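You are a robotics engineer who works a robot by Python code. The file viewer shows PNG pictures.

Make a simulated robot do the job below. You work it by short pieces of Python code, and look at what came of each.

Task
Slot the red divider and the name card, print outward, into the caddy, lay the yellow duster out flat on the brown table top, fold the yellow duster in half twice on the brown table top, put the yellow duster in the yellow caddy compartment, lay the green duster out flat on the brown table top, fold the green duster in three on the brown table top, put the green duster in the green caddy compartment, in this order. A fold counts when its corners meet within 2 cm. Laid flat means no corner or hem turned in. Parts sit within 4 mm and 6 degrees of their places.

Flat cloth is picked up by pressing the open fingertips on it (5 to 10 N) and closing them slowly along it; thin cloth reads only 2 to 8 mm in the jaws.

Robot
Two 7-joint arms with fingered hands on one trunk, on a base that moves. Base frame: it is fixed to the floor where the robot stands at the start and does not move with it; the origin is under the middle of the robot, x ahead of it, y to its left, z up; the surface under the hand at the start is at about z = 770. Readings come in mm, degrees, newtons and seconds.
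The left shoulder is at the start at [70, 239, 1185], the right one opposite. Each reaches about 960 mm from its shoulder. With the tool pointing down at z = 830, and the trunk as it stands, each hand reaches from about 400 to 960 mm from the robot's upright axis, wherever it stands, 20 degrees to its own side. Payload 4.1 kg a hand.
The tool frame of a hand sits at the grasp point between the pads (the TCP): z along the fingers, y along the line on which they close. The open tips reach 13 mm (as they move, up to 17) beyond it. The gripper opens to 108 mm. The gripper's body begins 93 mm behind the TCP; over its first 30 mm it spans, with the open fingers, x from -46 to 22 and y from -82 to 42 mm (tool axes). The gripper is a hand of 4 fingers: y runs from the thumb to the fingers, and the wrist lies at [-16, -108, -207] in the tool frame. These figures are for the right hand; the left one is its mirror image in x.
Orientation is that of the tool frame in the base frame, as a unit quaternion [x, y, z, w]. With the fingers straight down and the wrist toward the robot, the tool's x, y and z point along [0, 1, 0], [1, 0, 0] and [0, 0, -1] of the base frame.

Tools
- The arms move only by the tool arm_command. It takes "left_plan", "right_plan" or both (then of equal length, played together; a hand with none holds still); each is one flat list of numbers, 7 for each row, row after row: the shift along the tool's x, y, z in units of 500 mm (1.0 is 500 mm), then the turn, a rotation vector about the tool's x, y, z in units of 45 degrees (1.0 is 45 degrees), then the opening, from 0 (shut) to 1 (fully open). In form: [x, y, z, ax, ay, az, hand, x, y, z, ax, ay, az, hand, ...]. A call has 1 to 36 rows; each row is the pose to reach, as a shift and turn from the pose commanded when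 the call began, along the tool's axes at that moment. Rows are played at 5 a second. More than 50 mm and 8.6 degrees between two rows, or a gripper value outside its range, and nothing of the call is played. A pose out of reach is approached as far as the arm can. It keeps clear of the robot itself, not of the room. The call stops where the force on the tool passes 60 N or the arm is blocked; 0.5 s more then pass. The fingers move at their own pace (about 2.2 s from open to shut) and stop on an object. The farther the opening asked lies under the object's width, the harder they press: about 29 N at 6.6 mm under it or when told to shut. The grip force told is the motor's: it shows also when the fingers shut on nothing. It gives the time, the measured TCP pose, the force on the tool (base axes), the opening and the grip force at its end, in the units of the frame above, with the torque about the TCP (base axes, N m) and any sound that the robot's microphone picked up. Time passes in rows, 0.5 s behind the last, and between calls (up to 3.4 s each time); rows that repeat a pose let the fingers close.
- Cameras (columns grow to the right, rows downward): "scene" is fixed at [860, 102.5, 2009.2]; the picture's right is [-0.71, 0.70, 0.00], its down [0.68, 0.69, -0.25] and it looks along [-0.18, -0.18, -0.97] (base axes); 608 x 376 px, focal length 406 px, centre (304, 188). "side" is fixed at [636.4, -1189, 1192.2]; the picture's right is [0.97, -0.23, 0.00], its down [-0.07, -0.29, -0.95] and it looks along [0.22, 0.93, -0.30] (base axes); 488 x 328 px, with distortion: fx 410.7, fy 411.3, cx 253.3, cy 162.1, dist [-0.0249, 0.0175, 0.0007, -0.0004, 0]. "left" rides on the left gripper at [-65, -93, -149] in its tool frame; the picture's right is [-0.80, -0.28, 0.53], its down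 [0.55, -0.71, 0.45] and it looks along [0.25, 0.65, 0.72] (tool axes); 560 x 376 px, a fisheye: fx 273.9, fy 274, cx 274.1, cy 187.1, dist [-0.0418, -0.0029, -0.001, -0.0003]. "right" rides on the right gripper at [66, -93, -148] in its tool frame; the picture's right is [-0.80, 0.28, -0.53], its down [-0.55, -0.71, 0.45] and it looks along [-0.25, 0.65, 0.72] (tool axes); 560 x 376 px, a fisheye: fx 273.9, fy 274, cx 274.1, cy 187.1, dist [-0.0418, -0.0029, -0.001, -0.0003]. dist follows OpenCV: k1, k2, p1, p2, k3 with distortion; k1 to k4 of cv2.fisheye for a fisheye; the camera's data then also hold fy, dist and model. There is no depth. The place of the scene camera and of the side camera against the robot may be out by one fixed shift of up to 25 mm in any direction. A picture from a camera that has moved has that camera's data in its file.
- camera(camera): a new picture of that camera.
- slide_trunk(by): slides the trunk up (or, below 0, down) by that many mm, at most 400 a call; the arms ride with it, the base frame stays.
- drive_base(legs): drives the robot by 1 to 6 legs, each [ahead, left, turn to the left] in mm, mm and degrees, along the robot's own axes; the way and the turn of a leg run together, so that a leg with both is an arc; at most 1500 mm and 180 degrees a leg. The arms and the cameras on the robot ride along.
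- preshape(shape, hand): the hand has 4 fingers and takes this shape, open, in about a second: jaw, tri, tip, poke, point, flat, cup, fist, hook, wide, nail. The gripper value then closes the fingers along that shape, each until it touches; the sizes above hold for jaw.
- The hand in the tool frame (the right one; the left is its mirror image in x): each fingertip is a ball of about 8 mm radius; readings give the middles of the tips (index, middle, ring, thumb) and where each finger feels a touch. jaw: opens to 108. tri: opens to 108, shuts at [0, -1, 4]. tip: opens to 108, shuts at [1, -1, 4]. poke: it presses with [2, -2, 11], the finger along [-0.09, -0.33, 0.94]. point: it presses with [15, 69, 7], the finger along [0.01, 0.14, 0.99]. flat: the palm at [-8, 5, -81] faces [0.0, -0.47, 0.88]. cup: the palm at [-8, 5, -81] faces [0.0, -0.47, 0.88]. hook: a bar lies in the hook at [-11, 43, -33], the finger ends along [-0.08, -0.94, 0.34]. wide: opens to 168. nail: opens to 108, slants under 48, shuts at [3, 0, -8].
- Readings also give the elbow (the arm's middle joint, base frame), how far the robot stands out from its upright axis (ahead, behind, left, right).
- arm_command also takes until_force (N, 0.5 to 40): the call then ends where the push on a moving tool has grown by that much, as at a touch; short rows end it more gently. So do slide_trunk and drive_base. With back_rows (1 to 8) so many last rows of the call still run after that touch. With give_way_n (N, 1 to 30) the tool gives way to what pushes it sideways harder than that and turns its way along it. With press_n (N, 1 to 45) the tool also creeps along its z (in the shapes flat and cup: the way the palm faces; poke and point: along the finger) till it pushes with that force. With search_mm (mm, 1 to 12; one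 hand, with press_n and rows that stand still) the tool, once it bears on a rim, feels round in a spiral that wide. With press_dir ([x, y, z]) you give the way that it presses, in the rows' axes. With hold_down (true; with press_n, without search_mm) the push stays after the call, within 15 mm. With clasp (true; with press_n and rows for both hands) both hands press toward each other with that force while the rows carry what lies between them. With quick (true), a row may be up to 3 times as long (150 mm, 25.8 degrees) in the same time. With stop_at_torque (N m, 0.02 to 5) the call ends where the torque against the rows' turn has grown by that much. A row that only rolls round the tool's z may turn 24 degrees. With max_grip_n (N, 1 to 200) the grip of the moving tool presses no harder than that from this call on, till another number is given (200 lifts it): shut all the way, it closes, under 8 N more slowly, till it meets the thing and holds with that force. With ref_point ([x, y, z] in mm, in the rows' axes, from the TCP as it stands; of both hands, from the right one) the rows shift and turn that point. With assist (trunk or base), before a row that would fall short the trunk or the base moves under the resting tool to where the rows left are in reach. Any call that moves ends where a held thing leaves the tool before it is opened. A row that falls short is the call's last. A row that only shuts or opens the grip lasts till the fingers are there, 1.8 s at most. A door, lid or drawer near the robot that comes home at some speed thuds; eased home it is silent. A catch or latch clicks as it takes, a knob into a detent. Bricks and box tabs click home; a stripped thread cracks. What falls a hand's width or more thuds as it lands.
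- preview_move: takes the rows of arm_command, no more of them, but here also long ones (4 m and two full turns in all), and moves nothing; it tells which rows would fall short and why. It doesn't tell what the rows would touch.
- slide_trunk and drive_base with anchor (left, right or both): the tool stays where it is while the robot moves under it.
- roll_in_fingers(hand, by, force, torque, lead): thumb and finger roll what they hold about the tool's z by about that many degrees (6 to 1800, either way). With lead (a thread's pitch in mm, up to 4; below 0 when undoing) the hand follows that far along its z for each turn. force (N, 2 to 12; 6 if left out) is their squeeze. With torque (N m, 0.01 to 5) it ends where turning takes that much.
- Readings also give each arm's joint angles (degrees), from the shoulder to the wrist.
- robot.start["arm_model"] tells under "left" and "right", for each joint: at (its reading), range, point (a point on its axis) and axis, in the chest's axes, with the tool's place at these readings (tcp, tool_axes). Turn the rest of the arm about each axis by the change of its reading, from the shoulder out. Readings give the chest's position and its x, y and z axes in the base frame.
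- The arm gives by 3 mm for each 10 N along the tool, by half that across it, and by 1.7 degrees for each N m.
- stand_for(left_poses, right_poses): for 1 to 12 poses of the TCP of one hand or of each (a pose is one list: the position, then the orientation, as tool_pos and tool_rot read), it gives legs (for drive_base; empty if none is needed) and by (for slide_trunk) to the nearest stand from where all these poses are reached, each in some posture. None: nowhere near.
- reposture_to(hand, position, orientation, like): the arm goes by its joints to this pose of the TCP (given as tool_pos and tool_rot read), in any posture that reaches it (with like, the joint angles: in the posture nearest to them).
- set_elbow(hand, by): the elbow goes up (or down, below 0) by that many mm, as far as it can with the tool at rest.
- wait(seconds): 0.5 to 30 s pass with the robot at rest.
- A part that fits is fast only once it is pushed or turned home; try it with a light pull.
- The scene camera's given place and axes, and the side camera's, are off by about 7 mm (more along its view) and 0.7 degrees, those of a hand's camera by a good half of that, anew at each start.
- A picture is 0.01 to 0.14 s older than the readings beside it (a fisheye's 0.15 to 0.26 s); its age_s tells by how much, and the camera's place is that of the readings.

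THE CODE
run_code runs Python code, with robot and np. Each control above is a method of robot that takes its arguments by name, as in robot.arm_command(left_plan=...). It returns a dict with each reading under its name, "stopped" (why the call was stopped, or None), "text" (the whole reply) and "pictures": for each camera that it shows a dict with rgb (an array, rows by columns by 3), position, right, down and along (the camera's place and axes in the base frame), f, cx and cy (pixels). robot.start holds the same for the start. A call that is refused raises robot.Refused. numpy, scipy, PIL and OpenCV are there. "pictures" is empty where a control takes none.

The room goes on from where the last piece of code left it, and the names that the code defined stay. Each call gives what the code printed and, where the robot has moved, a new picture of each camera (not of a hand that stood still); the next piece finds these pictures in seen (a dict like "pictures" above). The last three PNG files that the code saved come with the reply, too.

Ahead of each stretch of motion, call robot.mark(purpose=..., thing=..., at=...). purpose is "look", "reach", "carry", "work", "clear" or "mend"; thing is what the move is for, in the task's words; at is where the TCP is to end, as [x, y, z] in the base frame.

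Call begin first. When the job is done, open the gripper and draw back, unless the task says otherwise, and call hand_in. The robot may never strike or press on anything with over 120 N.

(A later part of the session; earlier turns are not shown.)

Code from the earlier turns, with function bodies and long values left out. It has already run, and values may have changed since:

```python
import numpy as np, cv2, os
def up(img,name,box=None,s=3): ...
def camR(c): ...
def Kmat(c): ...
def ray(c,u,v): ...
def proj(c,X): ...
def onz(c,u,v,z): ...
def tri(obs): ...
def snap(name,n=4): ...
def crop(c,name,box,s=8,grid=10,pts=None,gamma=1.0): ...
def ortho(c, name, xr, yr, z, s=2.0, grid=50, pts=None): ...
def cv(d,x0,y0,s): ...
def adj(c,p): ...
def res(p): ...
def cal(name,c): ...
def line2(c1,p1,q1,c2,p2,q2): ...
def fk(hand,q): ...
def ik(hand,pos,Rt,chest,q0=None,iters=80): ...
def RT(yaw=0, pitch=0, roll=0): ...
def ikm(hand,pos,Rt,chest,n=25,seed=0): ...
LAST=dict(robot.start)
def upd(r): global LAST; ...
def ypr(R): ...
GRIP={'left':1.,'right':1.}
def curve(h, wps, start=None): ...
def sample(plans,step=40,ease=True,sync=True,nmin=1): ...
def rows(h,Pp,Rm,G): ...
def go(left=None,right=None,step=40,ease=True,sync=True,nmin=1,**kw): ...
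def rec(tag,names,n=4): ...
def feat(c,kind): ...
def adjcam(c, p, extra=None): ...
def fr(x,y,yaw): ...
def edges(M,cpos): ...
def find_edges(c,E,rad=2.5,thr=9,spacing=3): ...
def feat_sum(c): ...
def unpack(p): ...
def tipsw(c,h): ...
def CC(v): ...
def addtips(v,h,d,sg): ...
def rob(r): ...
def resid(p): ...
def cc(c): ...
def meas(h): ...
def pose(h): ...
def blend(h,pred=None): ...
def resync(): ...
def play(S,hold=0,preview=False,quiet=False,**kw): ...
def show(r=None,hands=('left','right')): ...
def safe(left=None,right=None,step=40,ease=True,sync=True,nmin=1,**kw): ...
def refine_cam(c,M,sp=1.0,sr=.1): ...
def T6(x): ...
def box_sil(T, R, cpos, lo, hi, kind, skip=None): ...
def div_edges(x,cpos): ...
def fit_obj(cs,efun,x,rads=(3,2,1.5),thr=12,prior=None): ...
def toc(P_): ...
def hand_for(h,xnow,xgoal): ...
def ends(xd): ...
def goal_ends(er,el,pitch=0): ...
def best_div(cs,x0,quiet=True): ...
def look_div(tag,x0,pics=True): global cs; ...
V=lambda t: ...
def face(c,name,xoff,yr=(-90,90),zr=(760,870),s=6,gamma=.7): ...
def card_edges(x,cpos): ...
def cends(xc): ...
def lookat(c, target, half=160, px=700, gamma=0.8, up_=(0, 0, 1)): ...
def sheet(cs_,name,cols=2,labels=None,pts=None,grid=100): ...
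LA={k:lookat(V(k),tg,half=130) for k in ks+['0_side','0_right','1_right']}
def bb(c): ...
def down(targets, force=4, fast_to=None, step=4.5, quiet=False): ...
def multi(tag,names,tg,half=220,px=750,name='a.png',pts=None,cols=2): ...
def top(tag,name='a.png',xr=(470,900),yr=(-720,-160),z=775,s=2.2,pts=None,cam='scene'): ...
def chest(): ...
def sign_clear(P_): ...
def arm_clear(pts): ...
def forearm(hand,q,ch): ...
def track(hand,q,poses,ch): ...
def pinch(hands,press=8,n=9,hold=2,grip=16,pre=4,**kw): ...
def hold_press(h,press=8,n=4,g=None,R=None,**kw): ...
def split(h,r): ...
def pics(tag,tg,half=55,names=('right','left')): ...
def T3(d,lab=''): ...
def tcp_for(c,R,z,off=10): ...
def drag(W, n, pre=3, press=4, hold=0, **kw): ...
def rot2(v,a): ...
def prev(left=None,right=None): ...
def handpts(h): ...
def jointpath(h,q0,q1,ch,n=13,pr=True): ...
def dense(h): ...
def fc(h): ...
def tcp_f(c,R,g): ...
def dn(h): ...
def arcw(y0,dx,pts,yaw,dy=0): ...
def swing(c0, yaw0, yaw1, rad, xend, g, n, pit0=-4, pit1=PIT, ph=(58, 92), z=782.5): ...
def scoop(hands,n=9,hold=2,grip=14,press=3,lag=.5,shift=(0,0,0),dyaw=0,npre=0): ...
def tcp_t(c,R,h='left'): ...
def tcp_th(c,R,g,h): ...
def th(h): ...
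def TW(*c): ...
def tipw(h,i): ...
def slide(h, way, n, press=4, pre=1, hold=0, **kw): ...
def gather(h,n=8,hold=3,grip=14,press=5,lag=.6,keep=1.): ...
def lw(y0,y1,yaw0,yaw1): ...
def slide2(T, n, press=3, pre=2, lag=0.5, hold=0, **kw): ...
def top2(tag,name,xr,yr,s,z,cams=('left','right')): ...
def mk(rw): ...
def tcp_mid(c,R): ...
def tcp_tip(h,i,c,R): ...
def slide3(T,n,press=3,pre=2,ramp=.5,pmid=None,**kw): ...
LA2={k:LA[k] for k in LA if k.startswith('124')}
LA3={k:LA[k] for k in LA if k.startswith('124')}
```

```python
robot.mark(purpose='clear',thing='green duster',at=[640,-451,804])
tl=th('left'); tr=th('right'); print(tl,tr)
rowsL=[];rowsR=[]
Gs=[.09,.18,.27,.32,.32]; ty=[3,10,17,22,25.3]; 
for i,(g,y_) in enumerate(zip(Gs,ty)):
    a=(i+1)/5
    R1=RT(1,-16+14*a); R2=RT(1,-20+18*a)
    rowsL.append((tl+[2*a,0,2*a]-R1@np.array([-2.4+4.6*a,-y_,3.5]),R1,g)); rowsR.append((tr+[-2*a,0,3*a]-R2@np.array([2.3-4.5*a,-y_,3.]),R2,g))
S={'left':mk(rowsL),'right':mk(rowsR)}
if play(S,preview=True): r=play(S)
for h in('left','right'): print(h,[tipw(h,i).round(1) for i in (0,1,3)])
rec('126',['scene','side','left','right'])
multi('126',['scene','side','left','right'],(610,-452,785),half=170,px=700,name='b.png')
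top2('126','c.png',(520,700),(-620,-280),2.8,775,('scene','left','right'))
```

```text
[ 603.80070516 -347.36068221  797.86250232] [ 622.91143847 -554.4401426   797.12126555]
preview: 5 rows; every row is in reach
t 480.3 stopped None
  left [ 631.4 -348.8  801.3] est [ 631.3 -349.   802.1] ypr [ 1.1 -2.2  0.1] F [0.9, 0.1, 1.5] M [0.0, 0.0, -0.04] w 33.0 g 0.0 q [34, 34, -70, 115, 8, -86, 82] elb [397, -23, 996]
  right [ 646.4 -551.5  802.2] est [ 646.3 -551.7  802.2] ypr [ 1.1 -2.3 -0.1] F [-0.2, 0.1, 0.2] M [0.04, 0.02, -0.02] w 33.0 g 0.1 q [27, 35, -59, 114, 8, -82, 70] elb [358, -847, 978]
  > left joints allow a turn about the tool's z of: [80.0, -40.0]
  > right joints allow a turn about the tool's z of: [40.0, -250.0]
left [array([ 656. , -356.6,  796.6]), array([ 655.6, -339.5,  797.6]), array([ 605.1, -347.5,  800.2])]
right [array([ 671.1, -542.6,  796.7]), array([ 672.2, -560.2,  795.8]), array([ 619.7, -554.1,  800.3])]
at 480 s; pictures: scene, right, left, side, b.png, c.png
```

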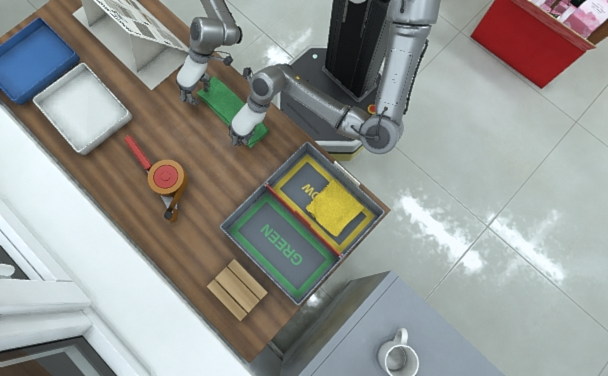

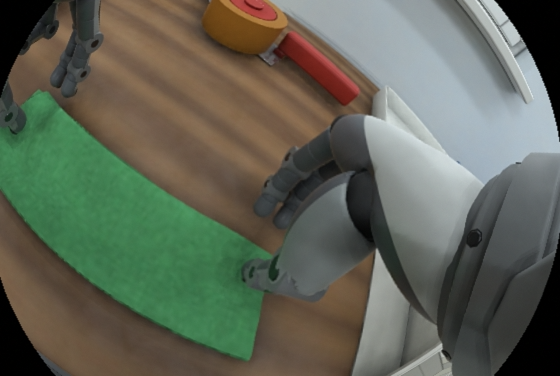

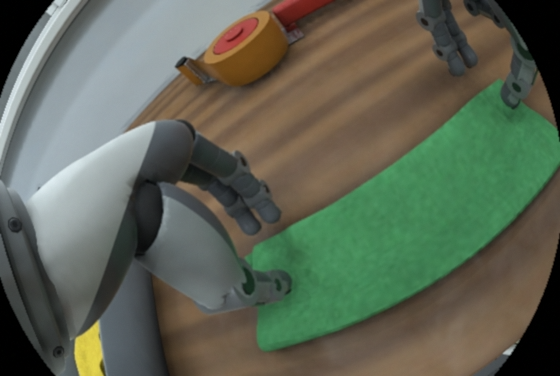

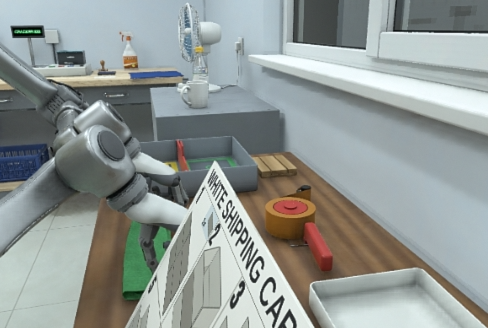

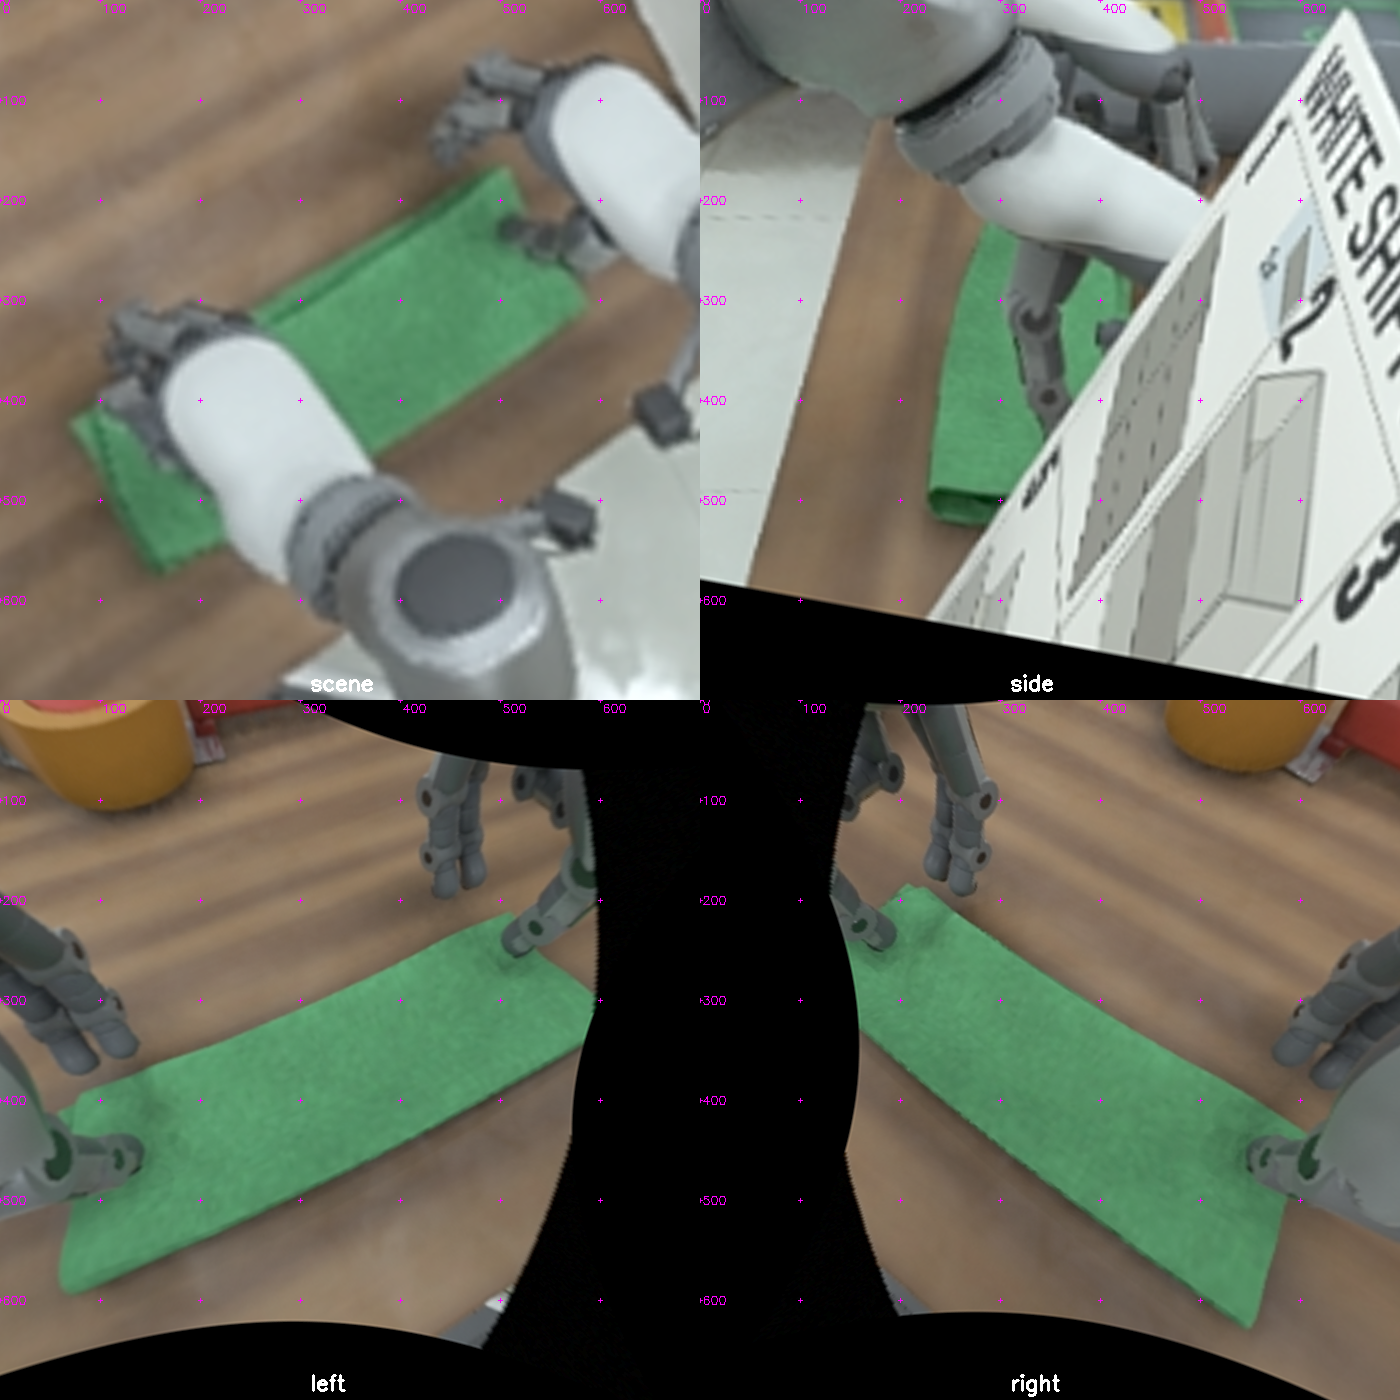

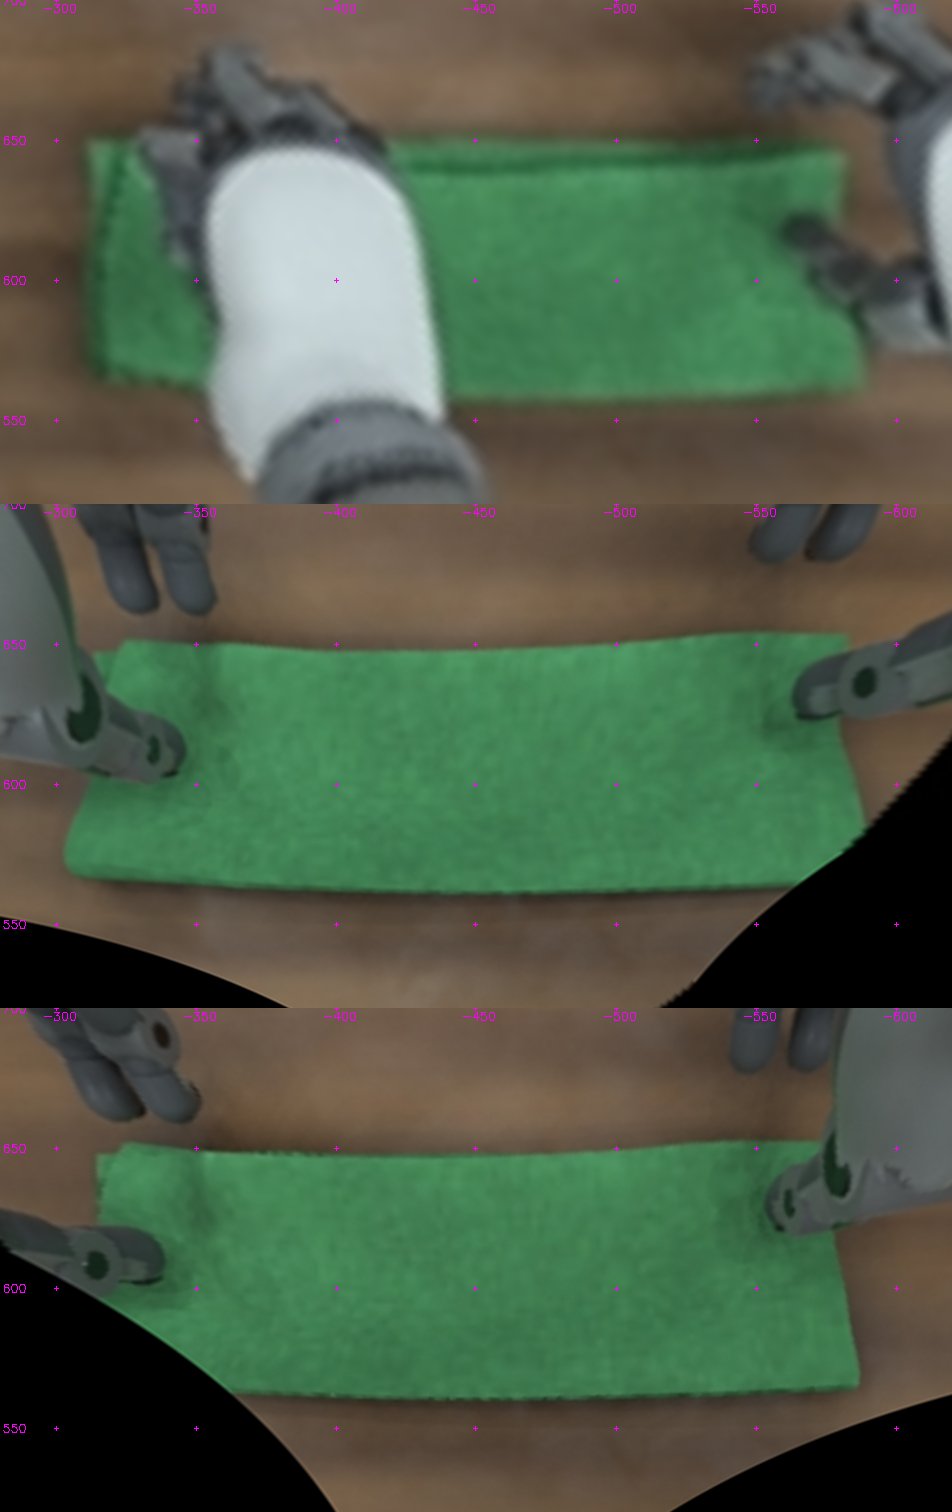

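```python
gS=.56; RL_=RT(-4,-4); RR_=RT(6,-4)
cl=np.array([595,-357,812.]); cr=np.array([595,-537,812.])
pl=tcp_f(cl,RL_,gS); pr=tcp_f(cr,RR_,gS); print(pl,pr)
robot.mark(purpose='clear',thing='green duster',at=((pl+pr)/2).round().tolist())
l0,Rl0=pose('left'); p0,R0_=pose('right')
r=safe(left=[(l0+[0,0,16],Rl0,.34),((600,-351,828),RT(-2,-3),.45),(pl,RL_,gS)],
       right=[(p0+[0,0,16],R0_,.34),((606,-546,828),RT(4,-3),.45),(pr,RR_,gS)],step=20)
rec('127',['scene','side','left','right'])
multi('127',['scene','left','right'],(610,-318,780),half=60,px=640,name='a.png',cols=3); LA2={k:LA[k] for k in LA if k.startswith('127')}
multi('127',['scene','side','left','right'],(610,-578,780),half=60,px=640,name='b.png',cols=2); LA3={k:LA[k] for k in LA if k.startswith('127')}
top2('127','c.png',(520,700),(-620,-280),2.8,775,('scene','left','right'))
```

```text
[ 557.22442073 -354.35847417  818.65774376] [ 557.33962051 -540.95826539  818.65774376]
preview: 7 rows; every row is in reach
t 482.1 stopped None
  left [ 558.1 -355.1  818.6] est [ 557.5 -354.6  818.6] ypr [-4.1 -4.   0.1] F [1.0, -0.3, -0.3] M [0.0, -0.01, -0.03] w 58.7 g 0.0 q [31, 36, -73, 126, 6, -92, 82] elb [376, -8, 992]
  right [ 557.9 -541.8  818.5] est [ 557.5 -541.2  818.6] ypr [ 5.9 -4.3  0.3] F [-1.0, -0.9, -0.2] M [0.01, 0.01, 0.03] w 58.6 g 0.1 q [22, 38, -63, 128, 5, -89, 70] elb [325, -870, 973]
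  > left joints allow a turn about the tool's z of: [90.0, -30.0]
  > right joints allow a turn about the tool's z of: [30.0, -310.0]
at 482 s; pictures: scene, right, left, side, a.png, b.png, c.png
```

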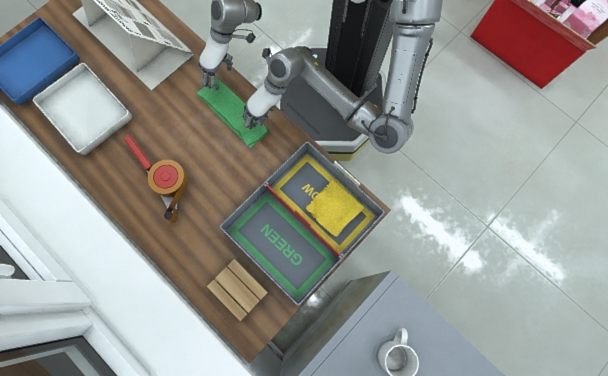

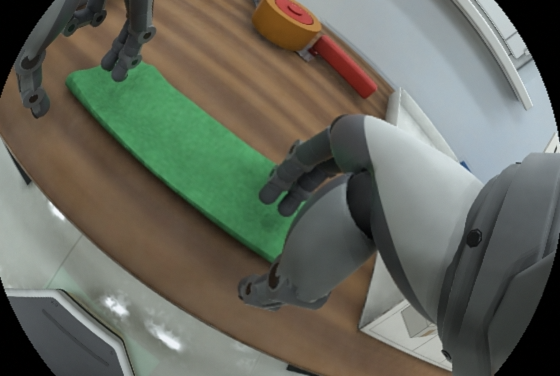

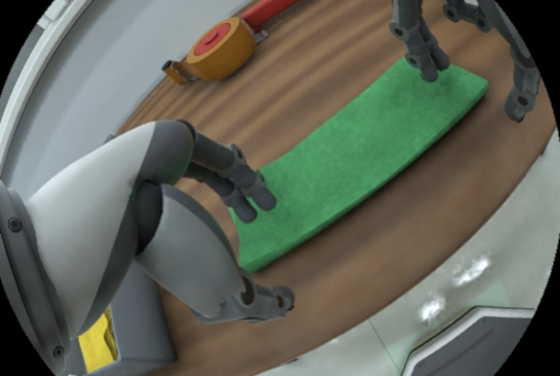

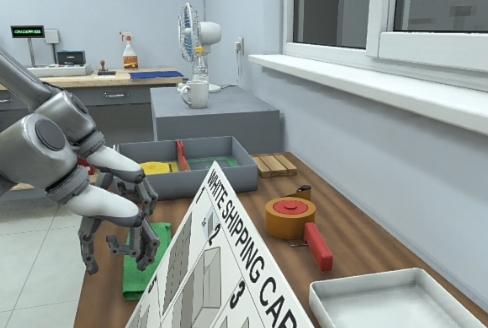

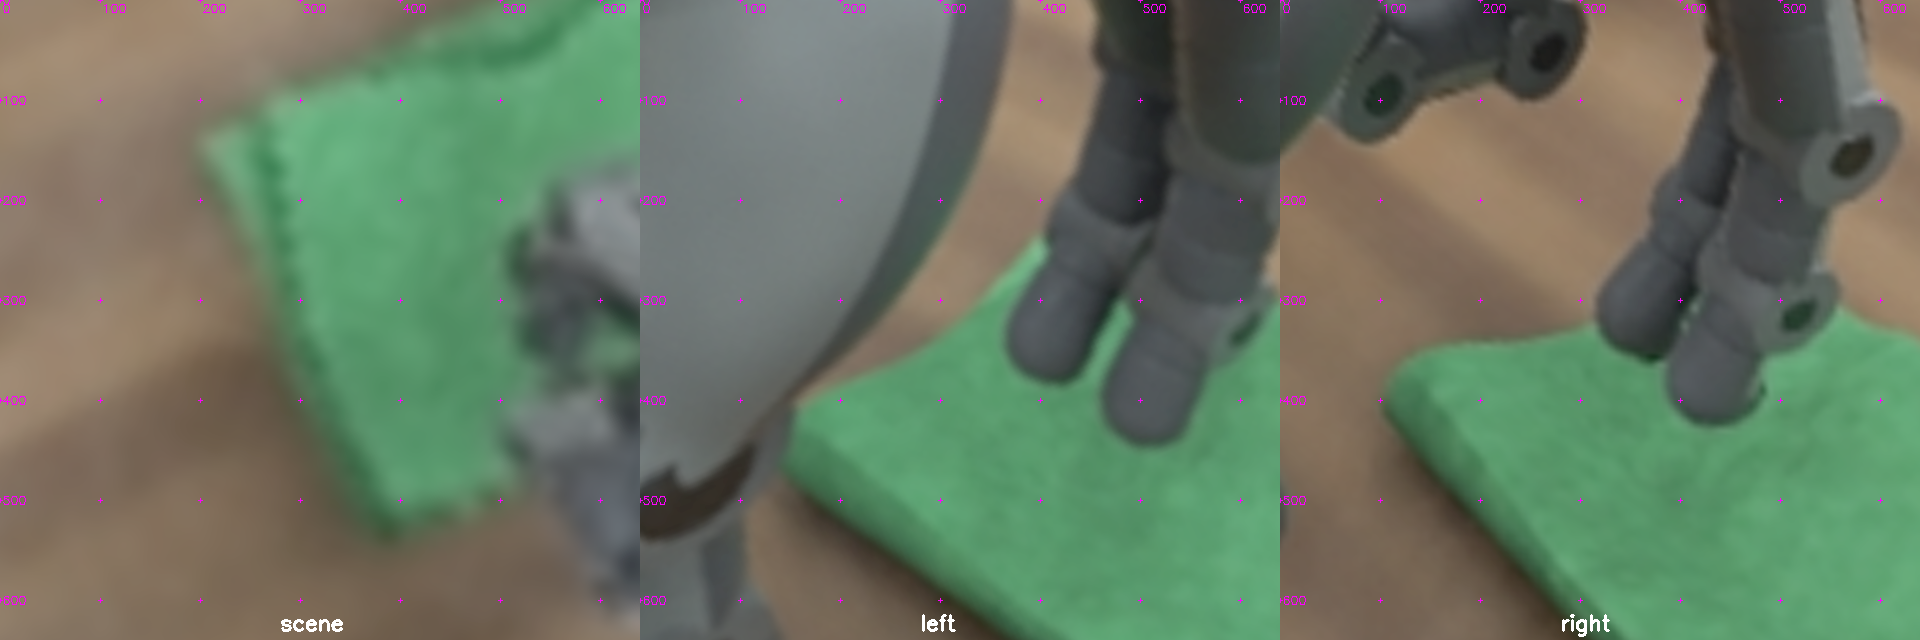

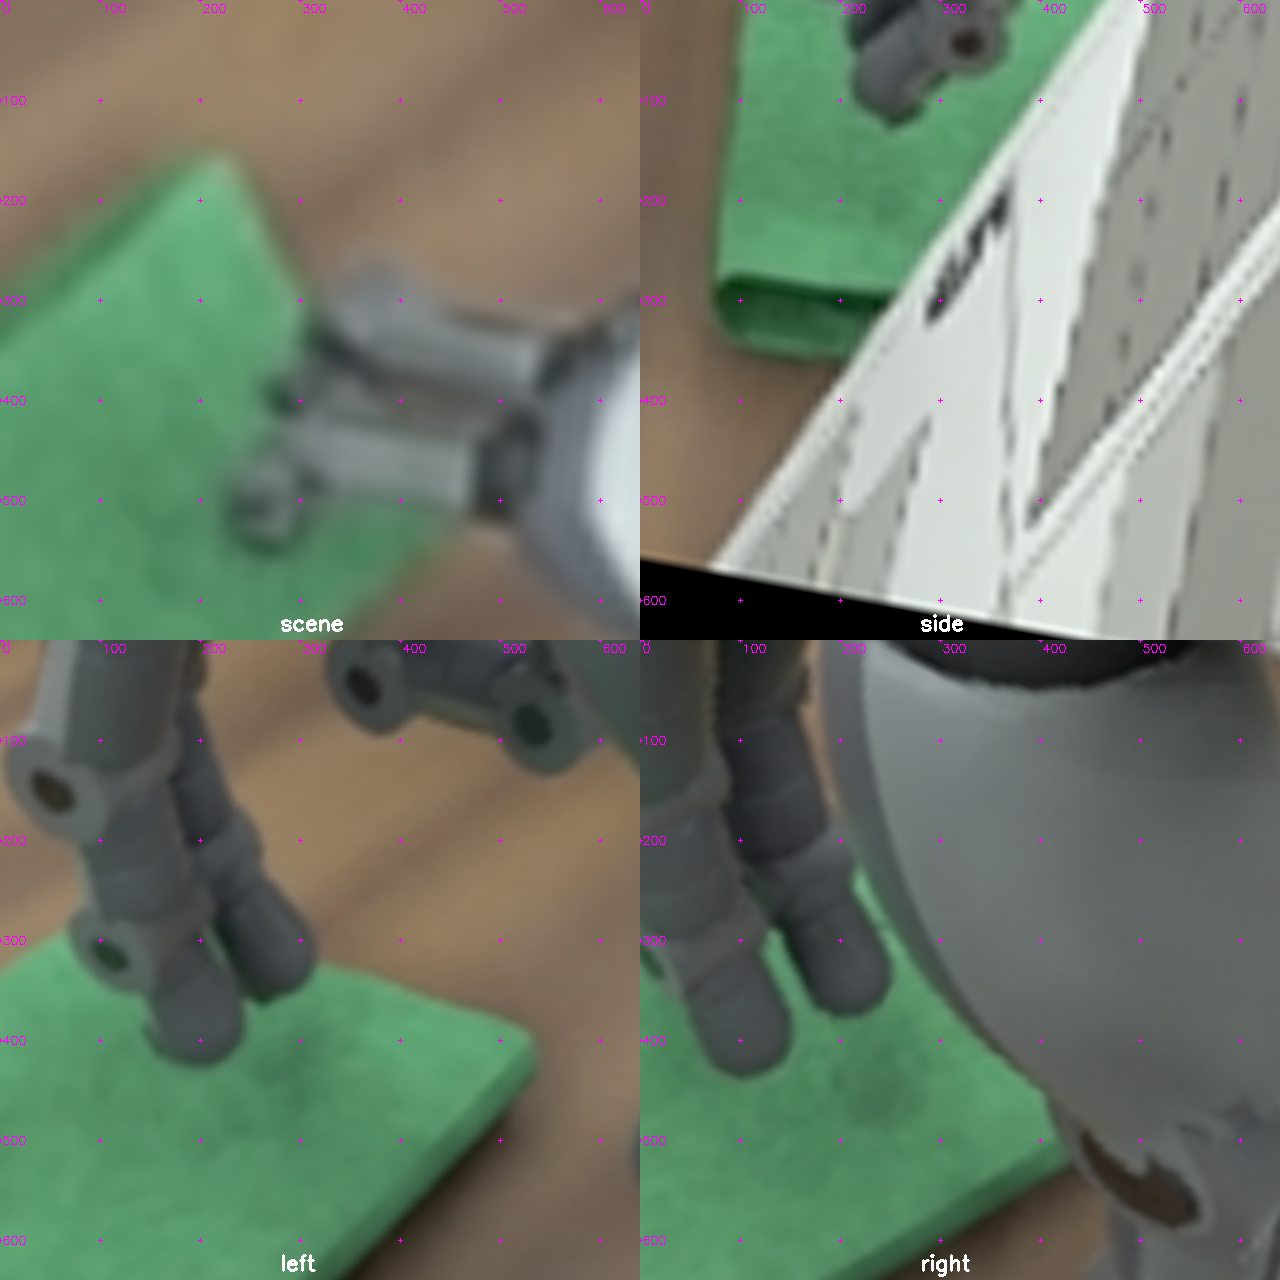

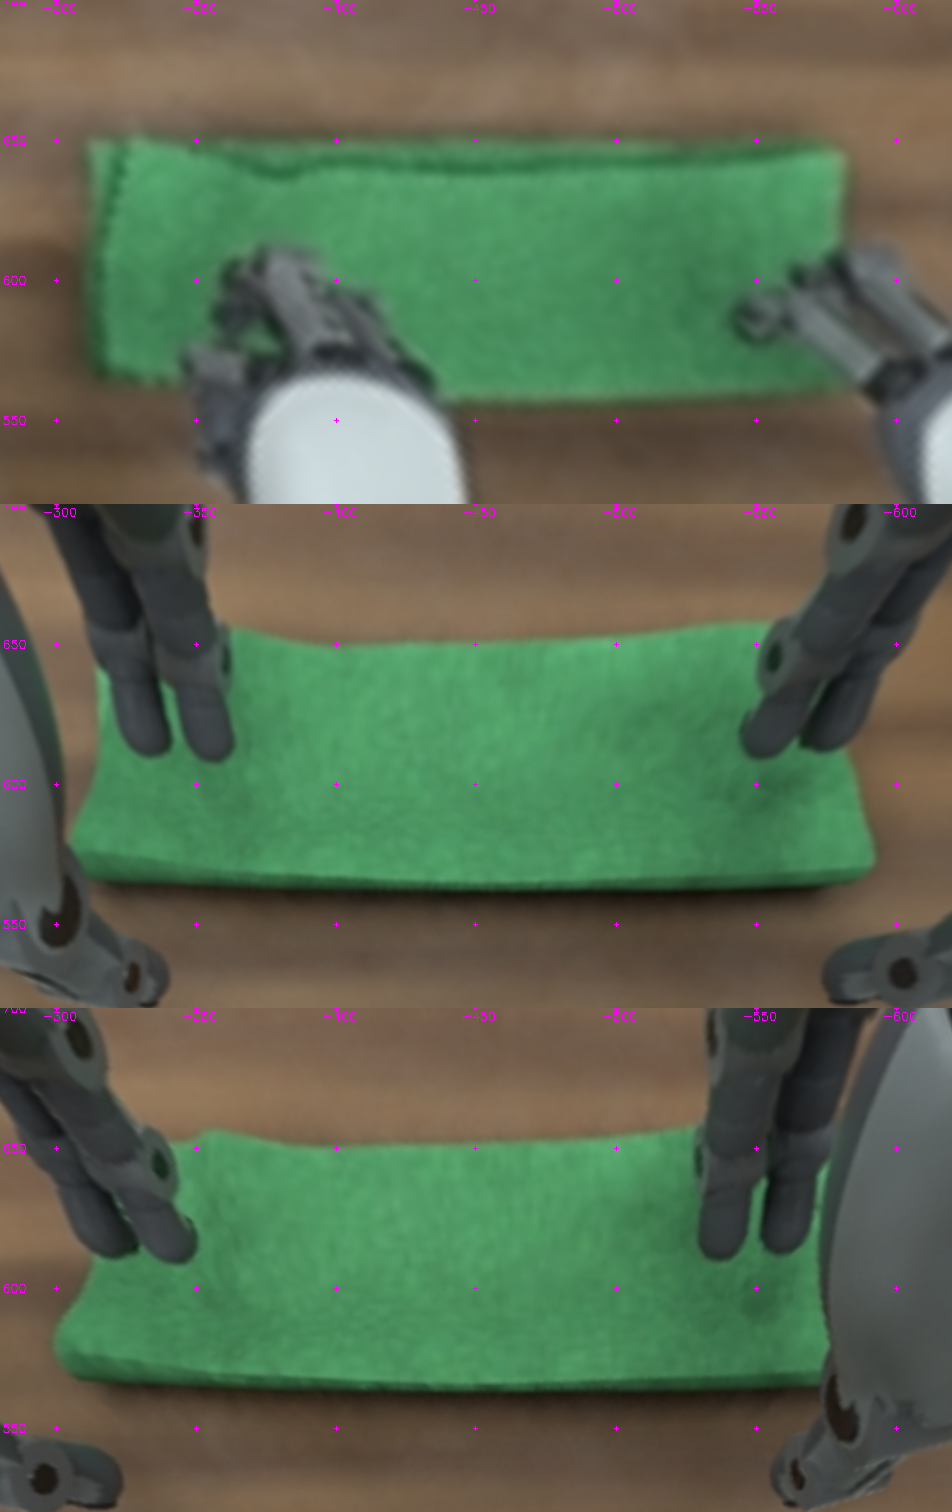

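```python
upd(robot.wait(seconds=1.0))
robot.mark(purpose='reach',thing='green duster',at=[558,-448,789])
r=down({'left':(tcp_f((596,-357,777),RL_,gS),RL_,gS),'right':(tcp_f((594.5,-537,777),RR_,gS),RR_,gS)},force=2.5,quiet=True)
print(r['stopped'],fc('left'),fc('right'))
pl=pose('left')[0]; pr=pose('right')[0]
tl=pl[:2]+np.array([495,-357.5])-fc('left')[:2]; tr=pr[:2]+np.array([499.5,-537.5])-fc('right')[:2]
robot.mark(purpose='work',thing='green duster',at=[*((tl+tr)/2).round(),789])
r=drag({'left':[(tl,0)],'right':[(tr,0)]},n=16,pre=4,press=4.5,press_dir=dn('left'))
print(fc('left'),fc('right'))
rec('128',['scene','side','left','right'])
multi('128',['scene','side','left','right'],(505,-447,778),half=170,px=700,name='a.png')
top('128','b.png',xr=(430,620),yr=(-620,-280),s=3,z=774)
```

```text
stopped in row 8 (right hand): the force on the tool changed by as much as was asked; the commanded pose now lies on the row's line, as far along as the tool got [ 596.22822522 -356.73777993  780.2333359 ] [ 593.49572874 -535.28311533  781.95722447]
preview: 20 rows; every row is in reach
t 489.9 stopped None
  left [ 459.  -355.2  787.9] est [ 459.  -355.2  787.9] ypr [-4.1 -3.5  0.1] F [1.7, 0.5, 3.9] M [0.02, -0.19, -0.06] w 60.4 g 0.0 q [20, 35, -81, 131, -9, -95, 84] elb [305, -5, 949]
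  right [ 463.8 -543.4  787.9] est [ 463.8 -543.4  787.9] ypr [ 6.1 -4.  -0. ] F [1.4, 1.3, 3.9] M [0.0, -0.21, 0.05] w 61.1 g 0.1 q [10, 38, -70, 133, -10, -89, 71] elb [242, -877, 946]
  > left joints allow a turn about the tool's z of: [120.0, -30.0]
  > right joints allow a turn about the tool's z of: [40.0, -330.0]
[ 496.48294066 -357.5955711   781.1497853 ] [ 501.25987005 -539.86204179  781.17292877]
at 490 s; pictures: scene, right, left, side, a.png, b.png
```

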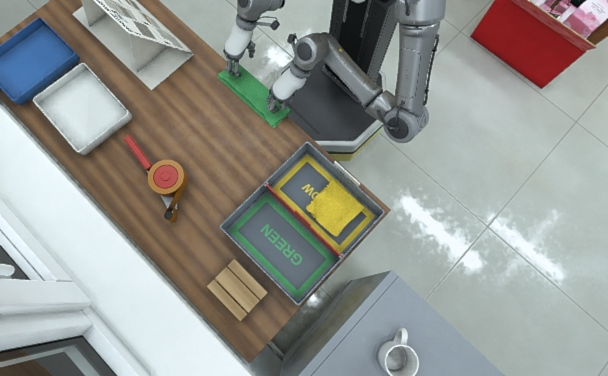

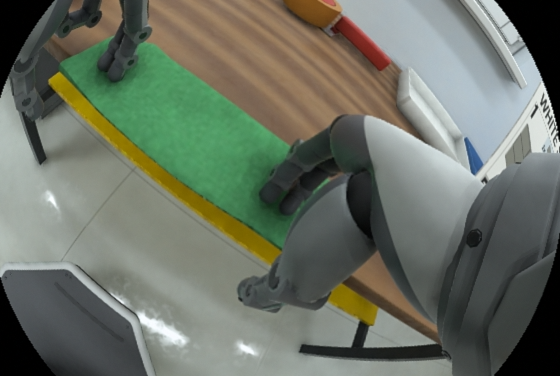

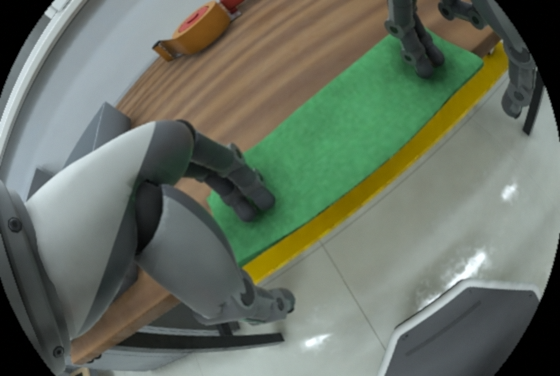

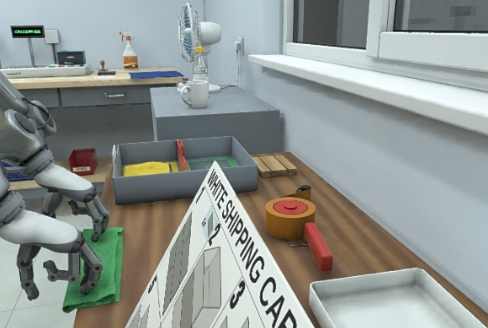

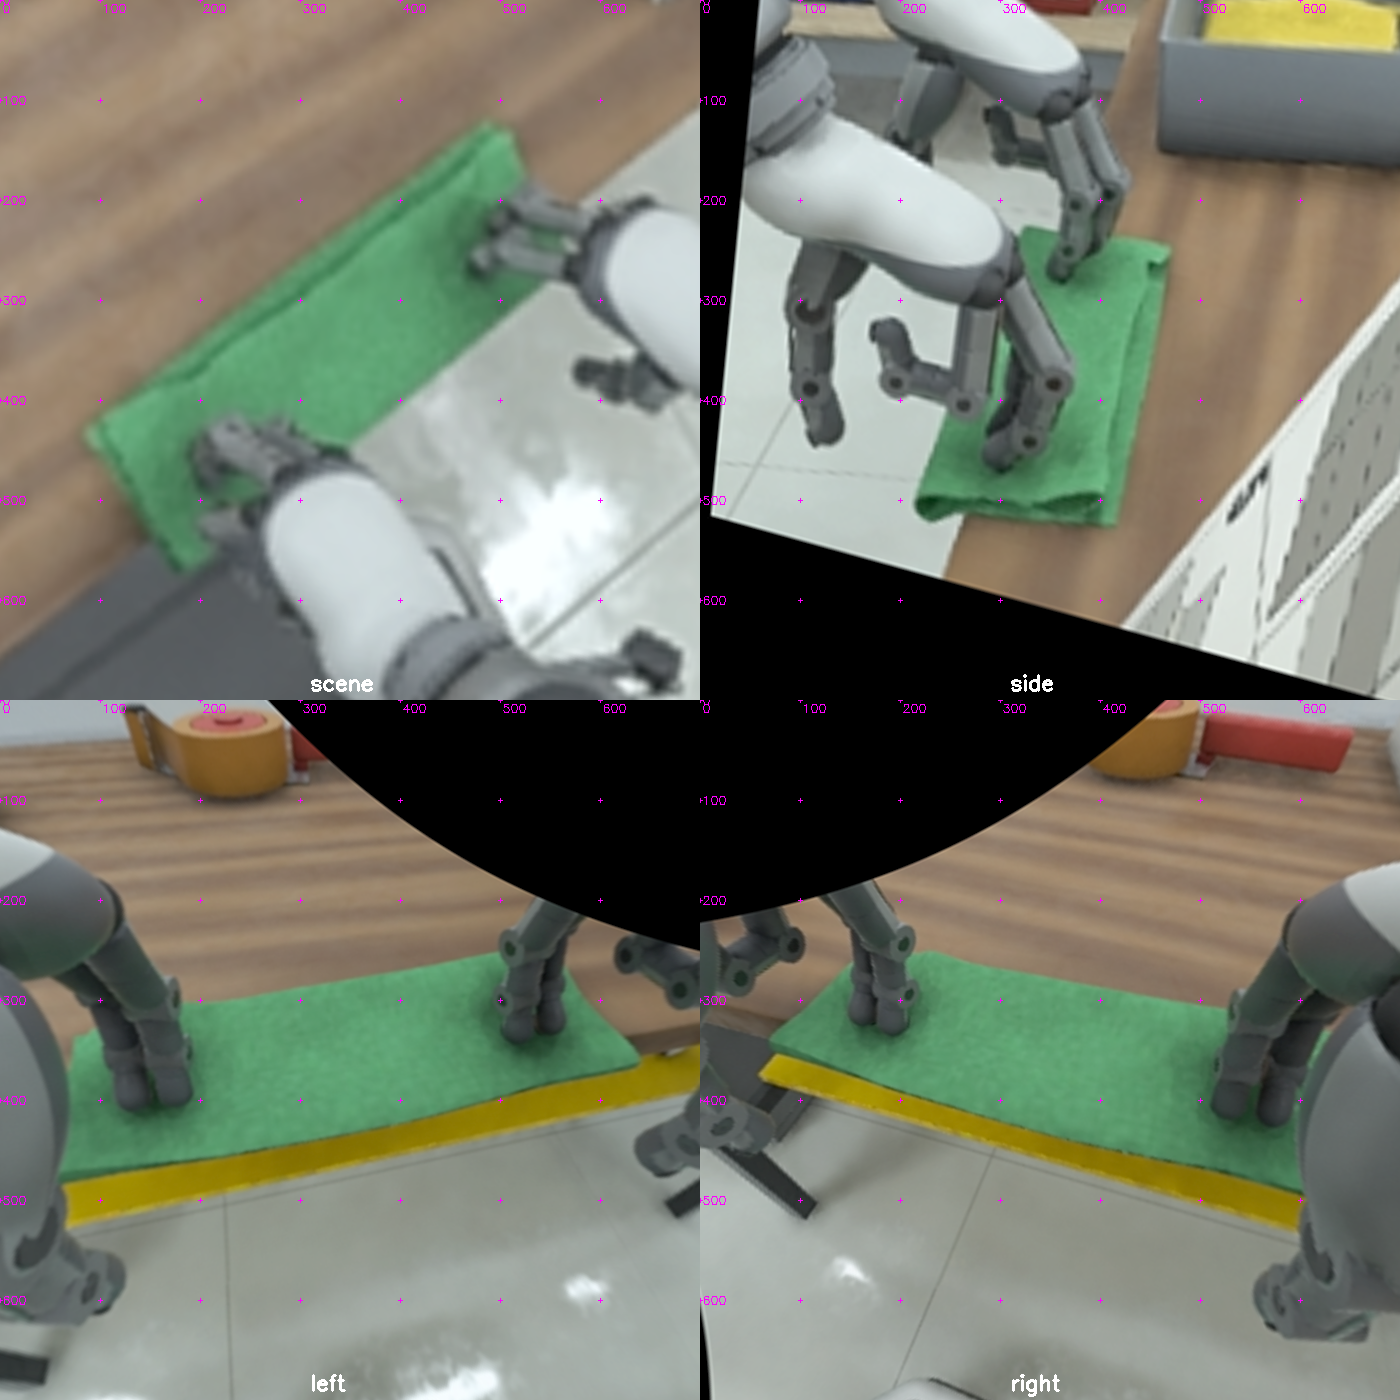

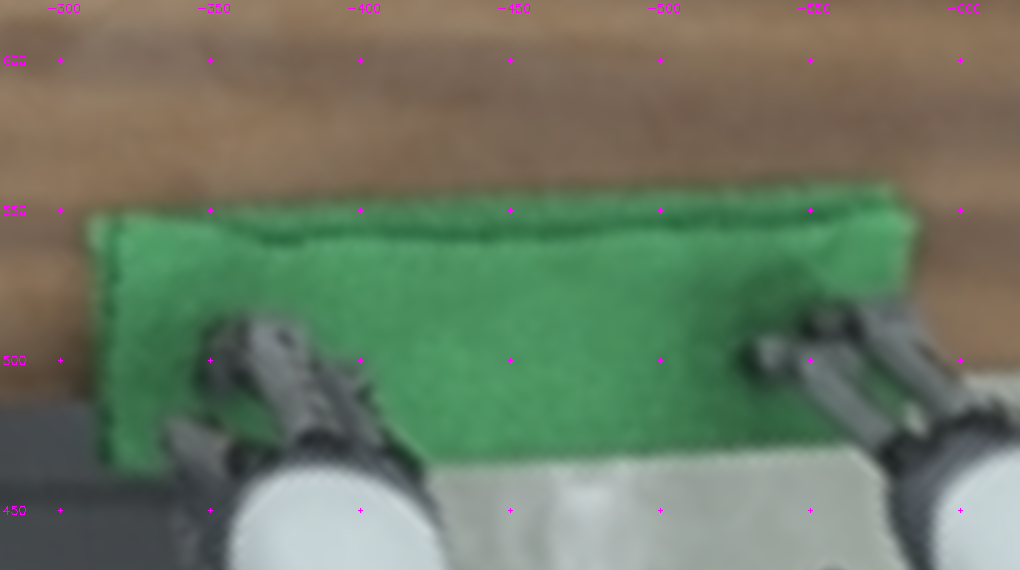

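```python
def tilt(T,n,press,pmid,pre=0):
    S={}
    for h,(xy,yw,pt) in T.items():
        p0,Rs=pose(h); g=GRIP[h]; f=p0+Rs@np.array([0,g*54+8,4.]); y0=ypr(Rs); off=(fc(h)-f)*[1,1,0]
        k=np.clip(np.arange(1-pre,n+1)/n,0,1); s=.6*k+.4*k*k*(3-2*k)
        Rm=np.array([RT(y0[0]+(yw-y0[0])*a,y0[1]+(pt-y0[1])*a,y0[2]*(1-a)) for a in s]); tgt=np.r_[xy,f[2]]-off
        S[h]=(np.array([tcp_f(f+(tgt-f)*a,R_,g) for a,R_ in zip(s,Rm)]),Rm,np.full(len(s),g))
    if play(S,preview=True):
        r=play(S,press_n=press,press_dir=(RT(0,pmid).T@np.array([0,0,-1.])).round(4).tolist())
        for h in T: print(h,'fingers',fc(h).round(1),'thumb',th(h).round(1))
        return r
robot.mark(purpose='reach',thing='green duster',at=[461,-449,758])
r=tilt({'left':((489.7,-357.3),-3,41),'right':((494.3,-540.3),5,41)},n=8,press=3,pmid=25)
rec('129',['scene','side','left','right'])
multi('129',['scene','side','left','right'],(495,-447,775),half=170,px=700,name='a.png')
multi('129',['side'],(500,-578,775),half=70,px=800,name='c.png',cols=1)
top('129','b.png',xr=(430,620),yr=(-620,-280),s=3,z=774)
```

```text
preview: 8 rows; every row is in reach
t 492.0 stopped None
  left [ 457.5 -356.8  757.6] est [ 457.5 -356.8  757.6] ypr [-3.3 40.7  0.2] F [0.2, 0.4, 1.7] M [-0.02, -0.08, 0.0] w 60.9 g 0.2 q [11, 33, -93, 104, -70, -85, 110] elb [237, -5, 927]
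  right [ 463.6 -541.7  758.3] est [ 463.6 -541.7  758.3] ypr [ 4.9 41.2 -0. ] F [-0.1, -1.3, 3.8] M [0.01, -0.09, -0.07] w 61.6 g 0.0 q [-4, 38, -74, 105, -80, -66, 110] elb [148, -880, 937]
  > left joints allow a turn about the tool's z of: [220.0, -60.0]
  > right joints allow a turn about the tool's z of: [60.0, -290.0]
left fingers [ 489.7 -359.   780. ] thumb [ 430.  -351.6  730.2]
right fingers [ 495.7 -539.5  780.5] thumb [ 437.6 -547.9  730.2]
at 492 s; pictures: scene, right, left, side, a.png, c.png, b.png
```

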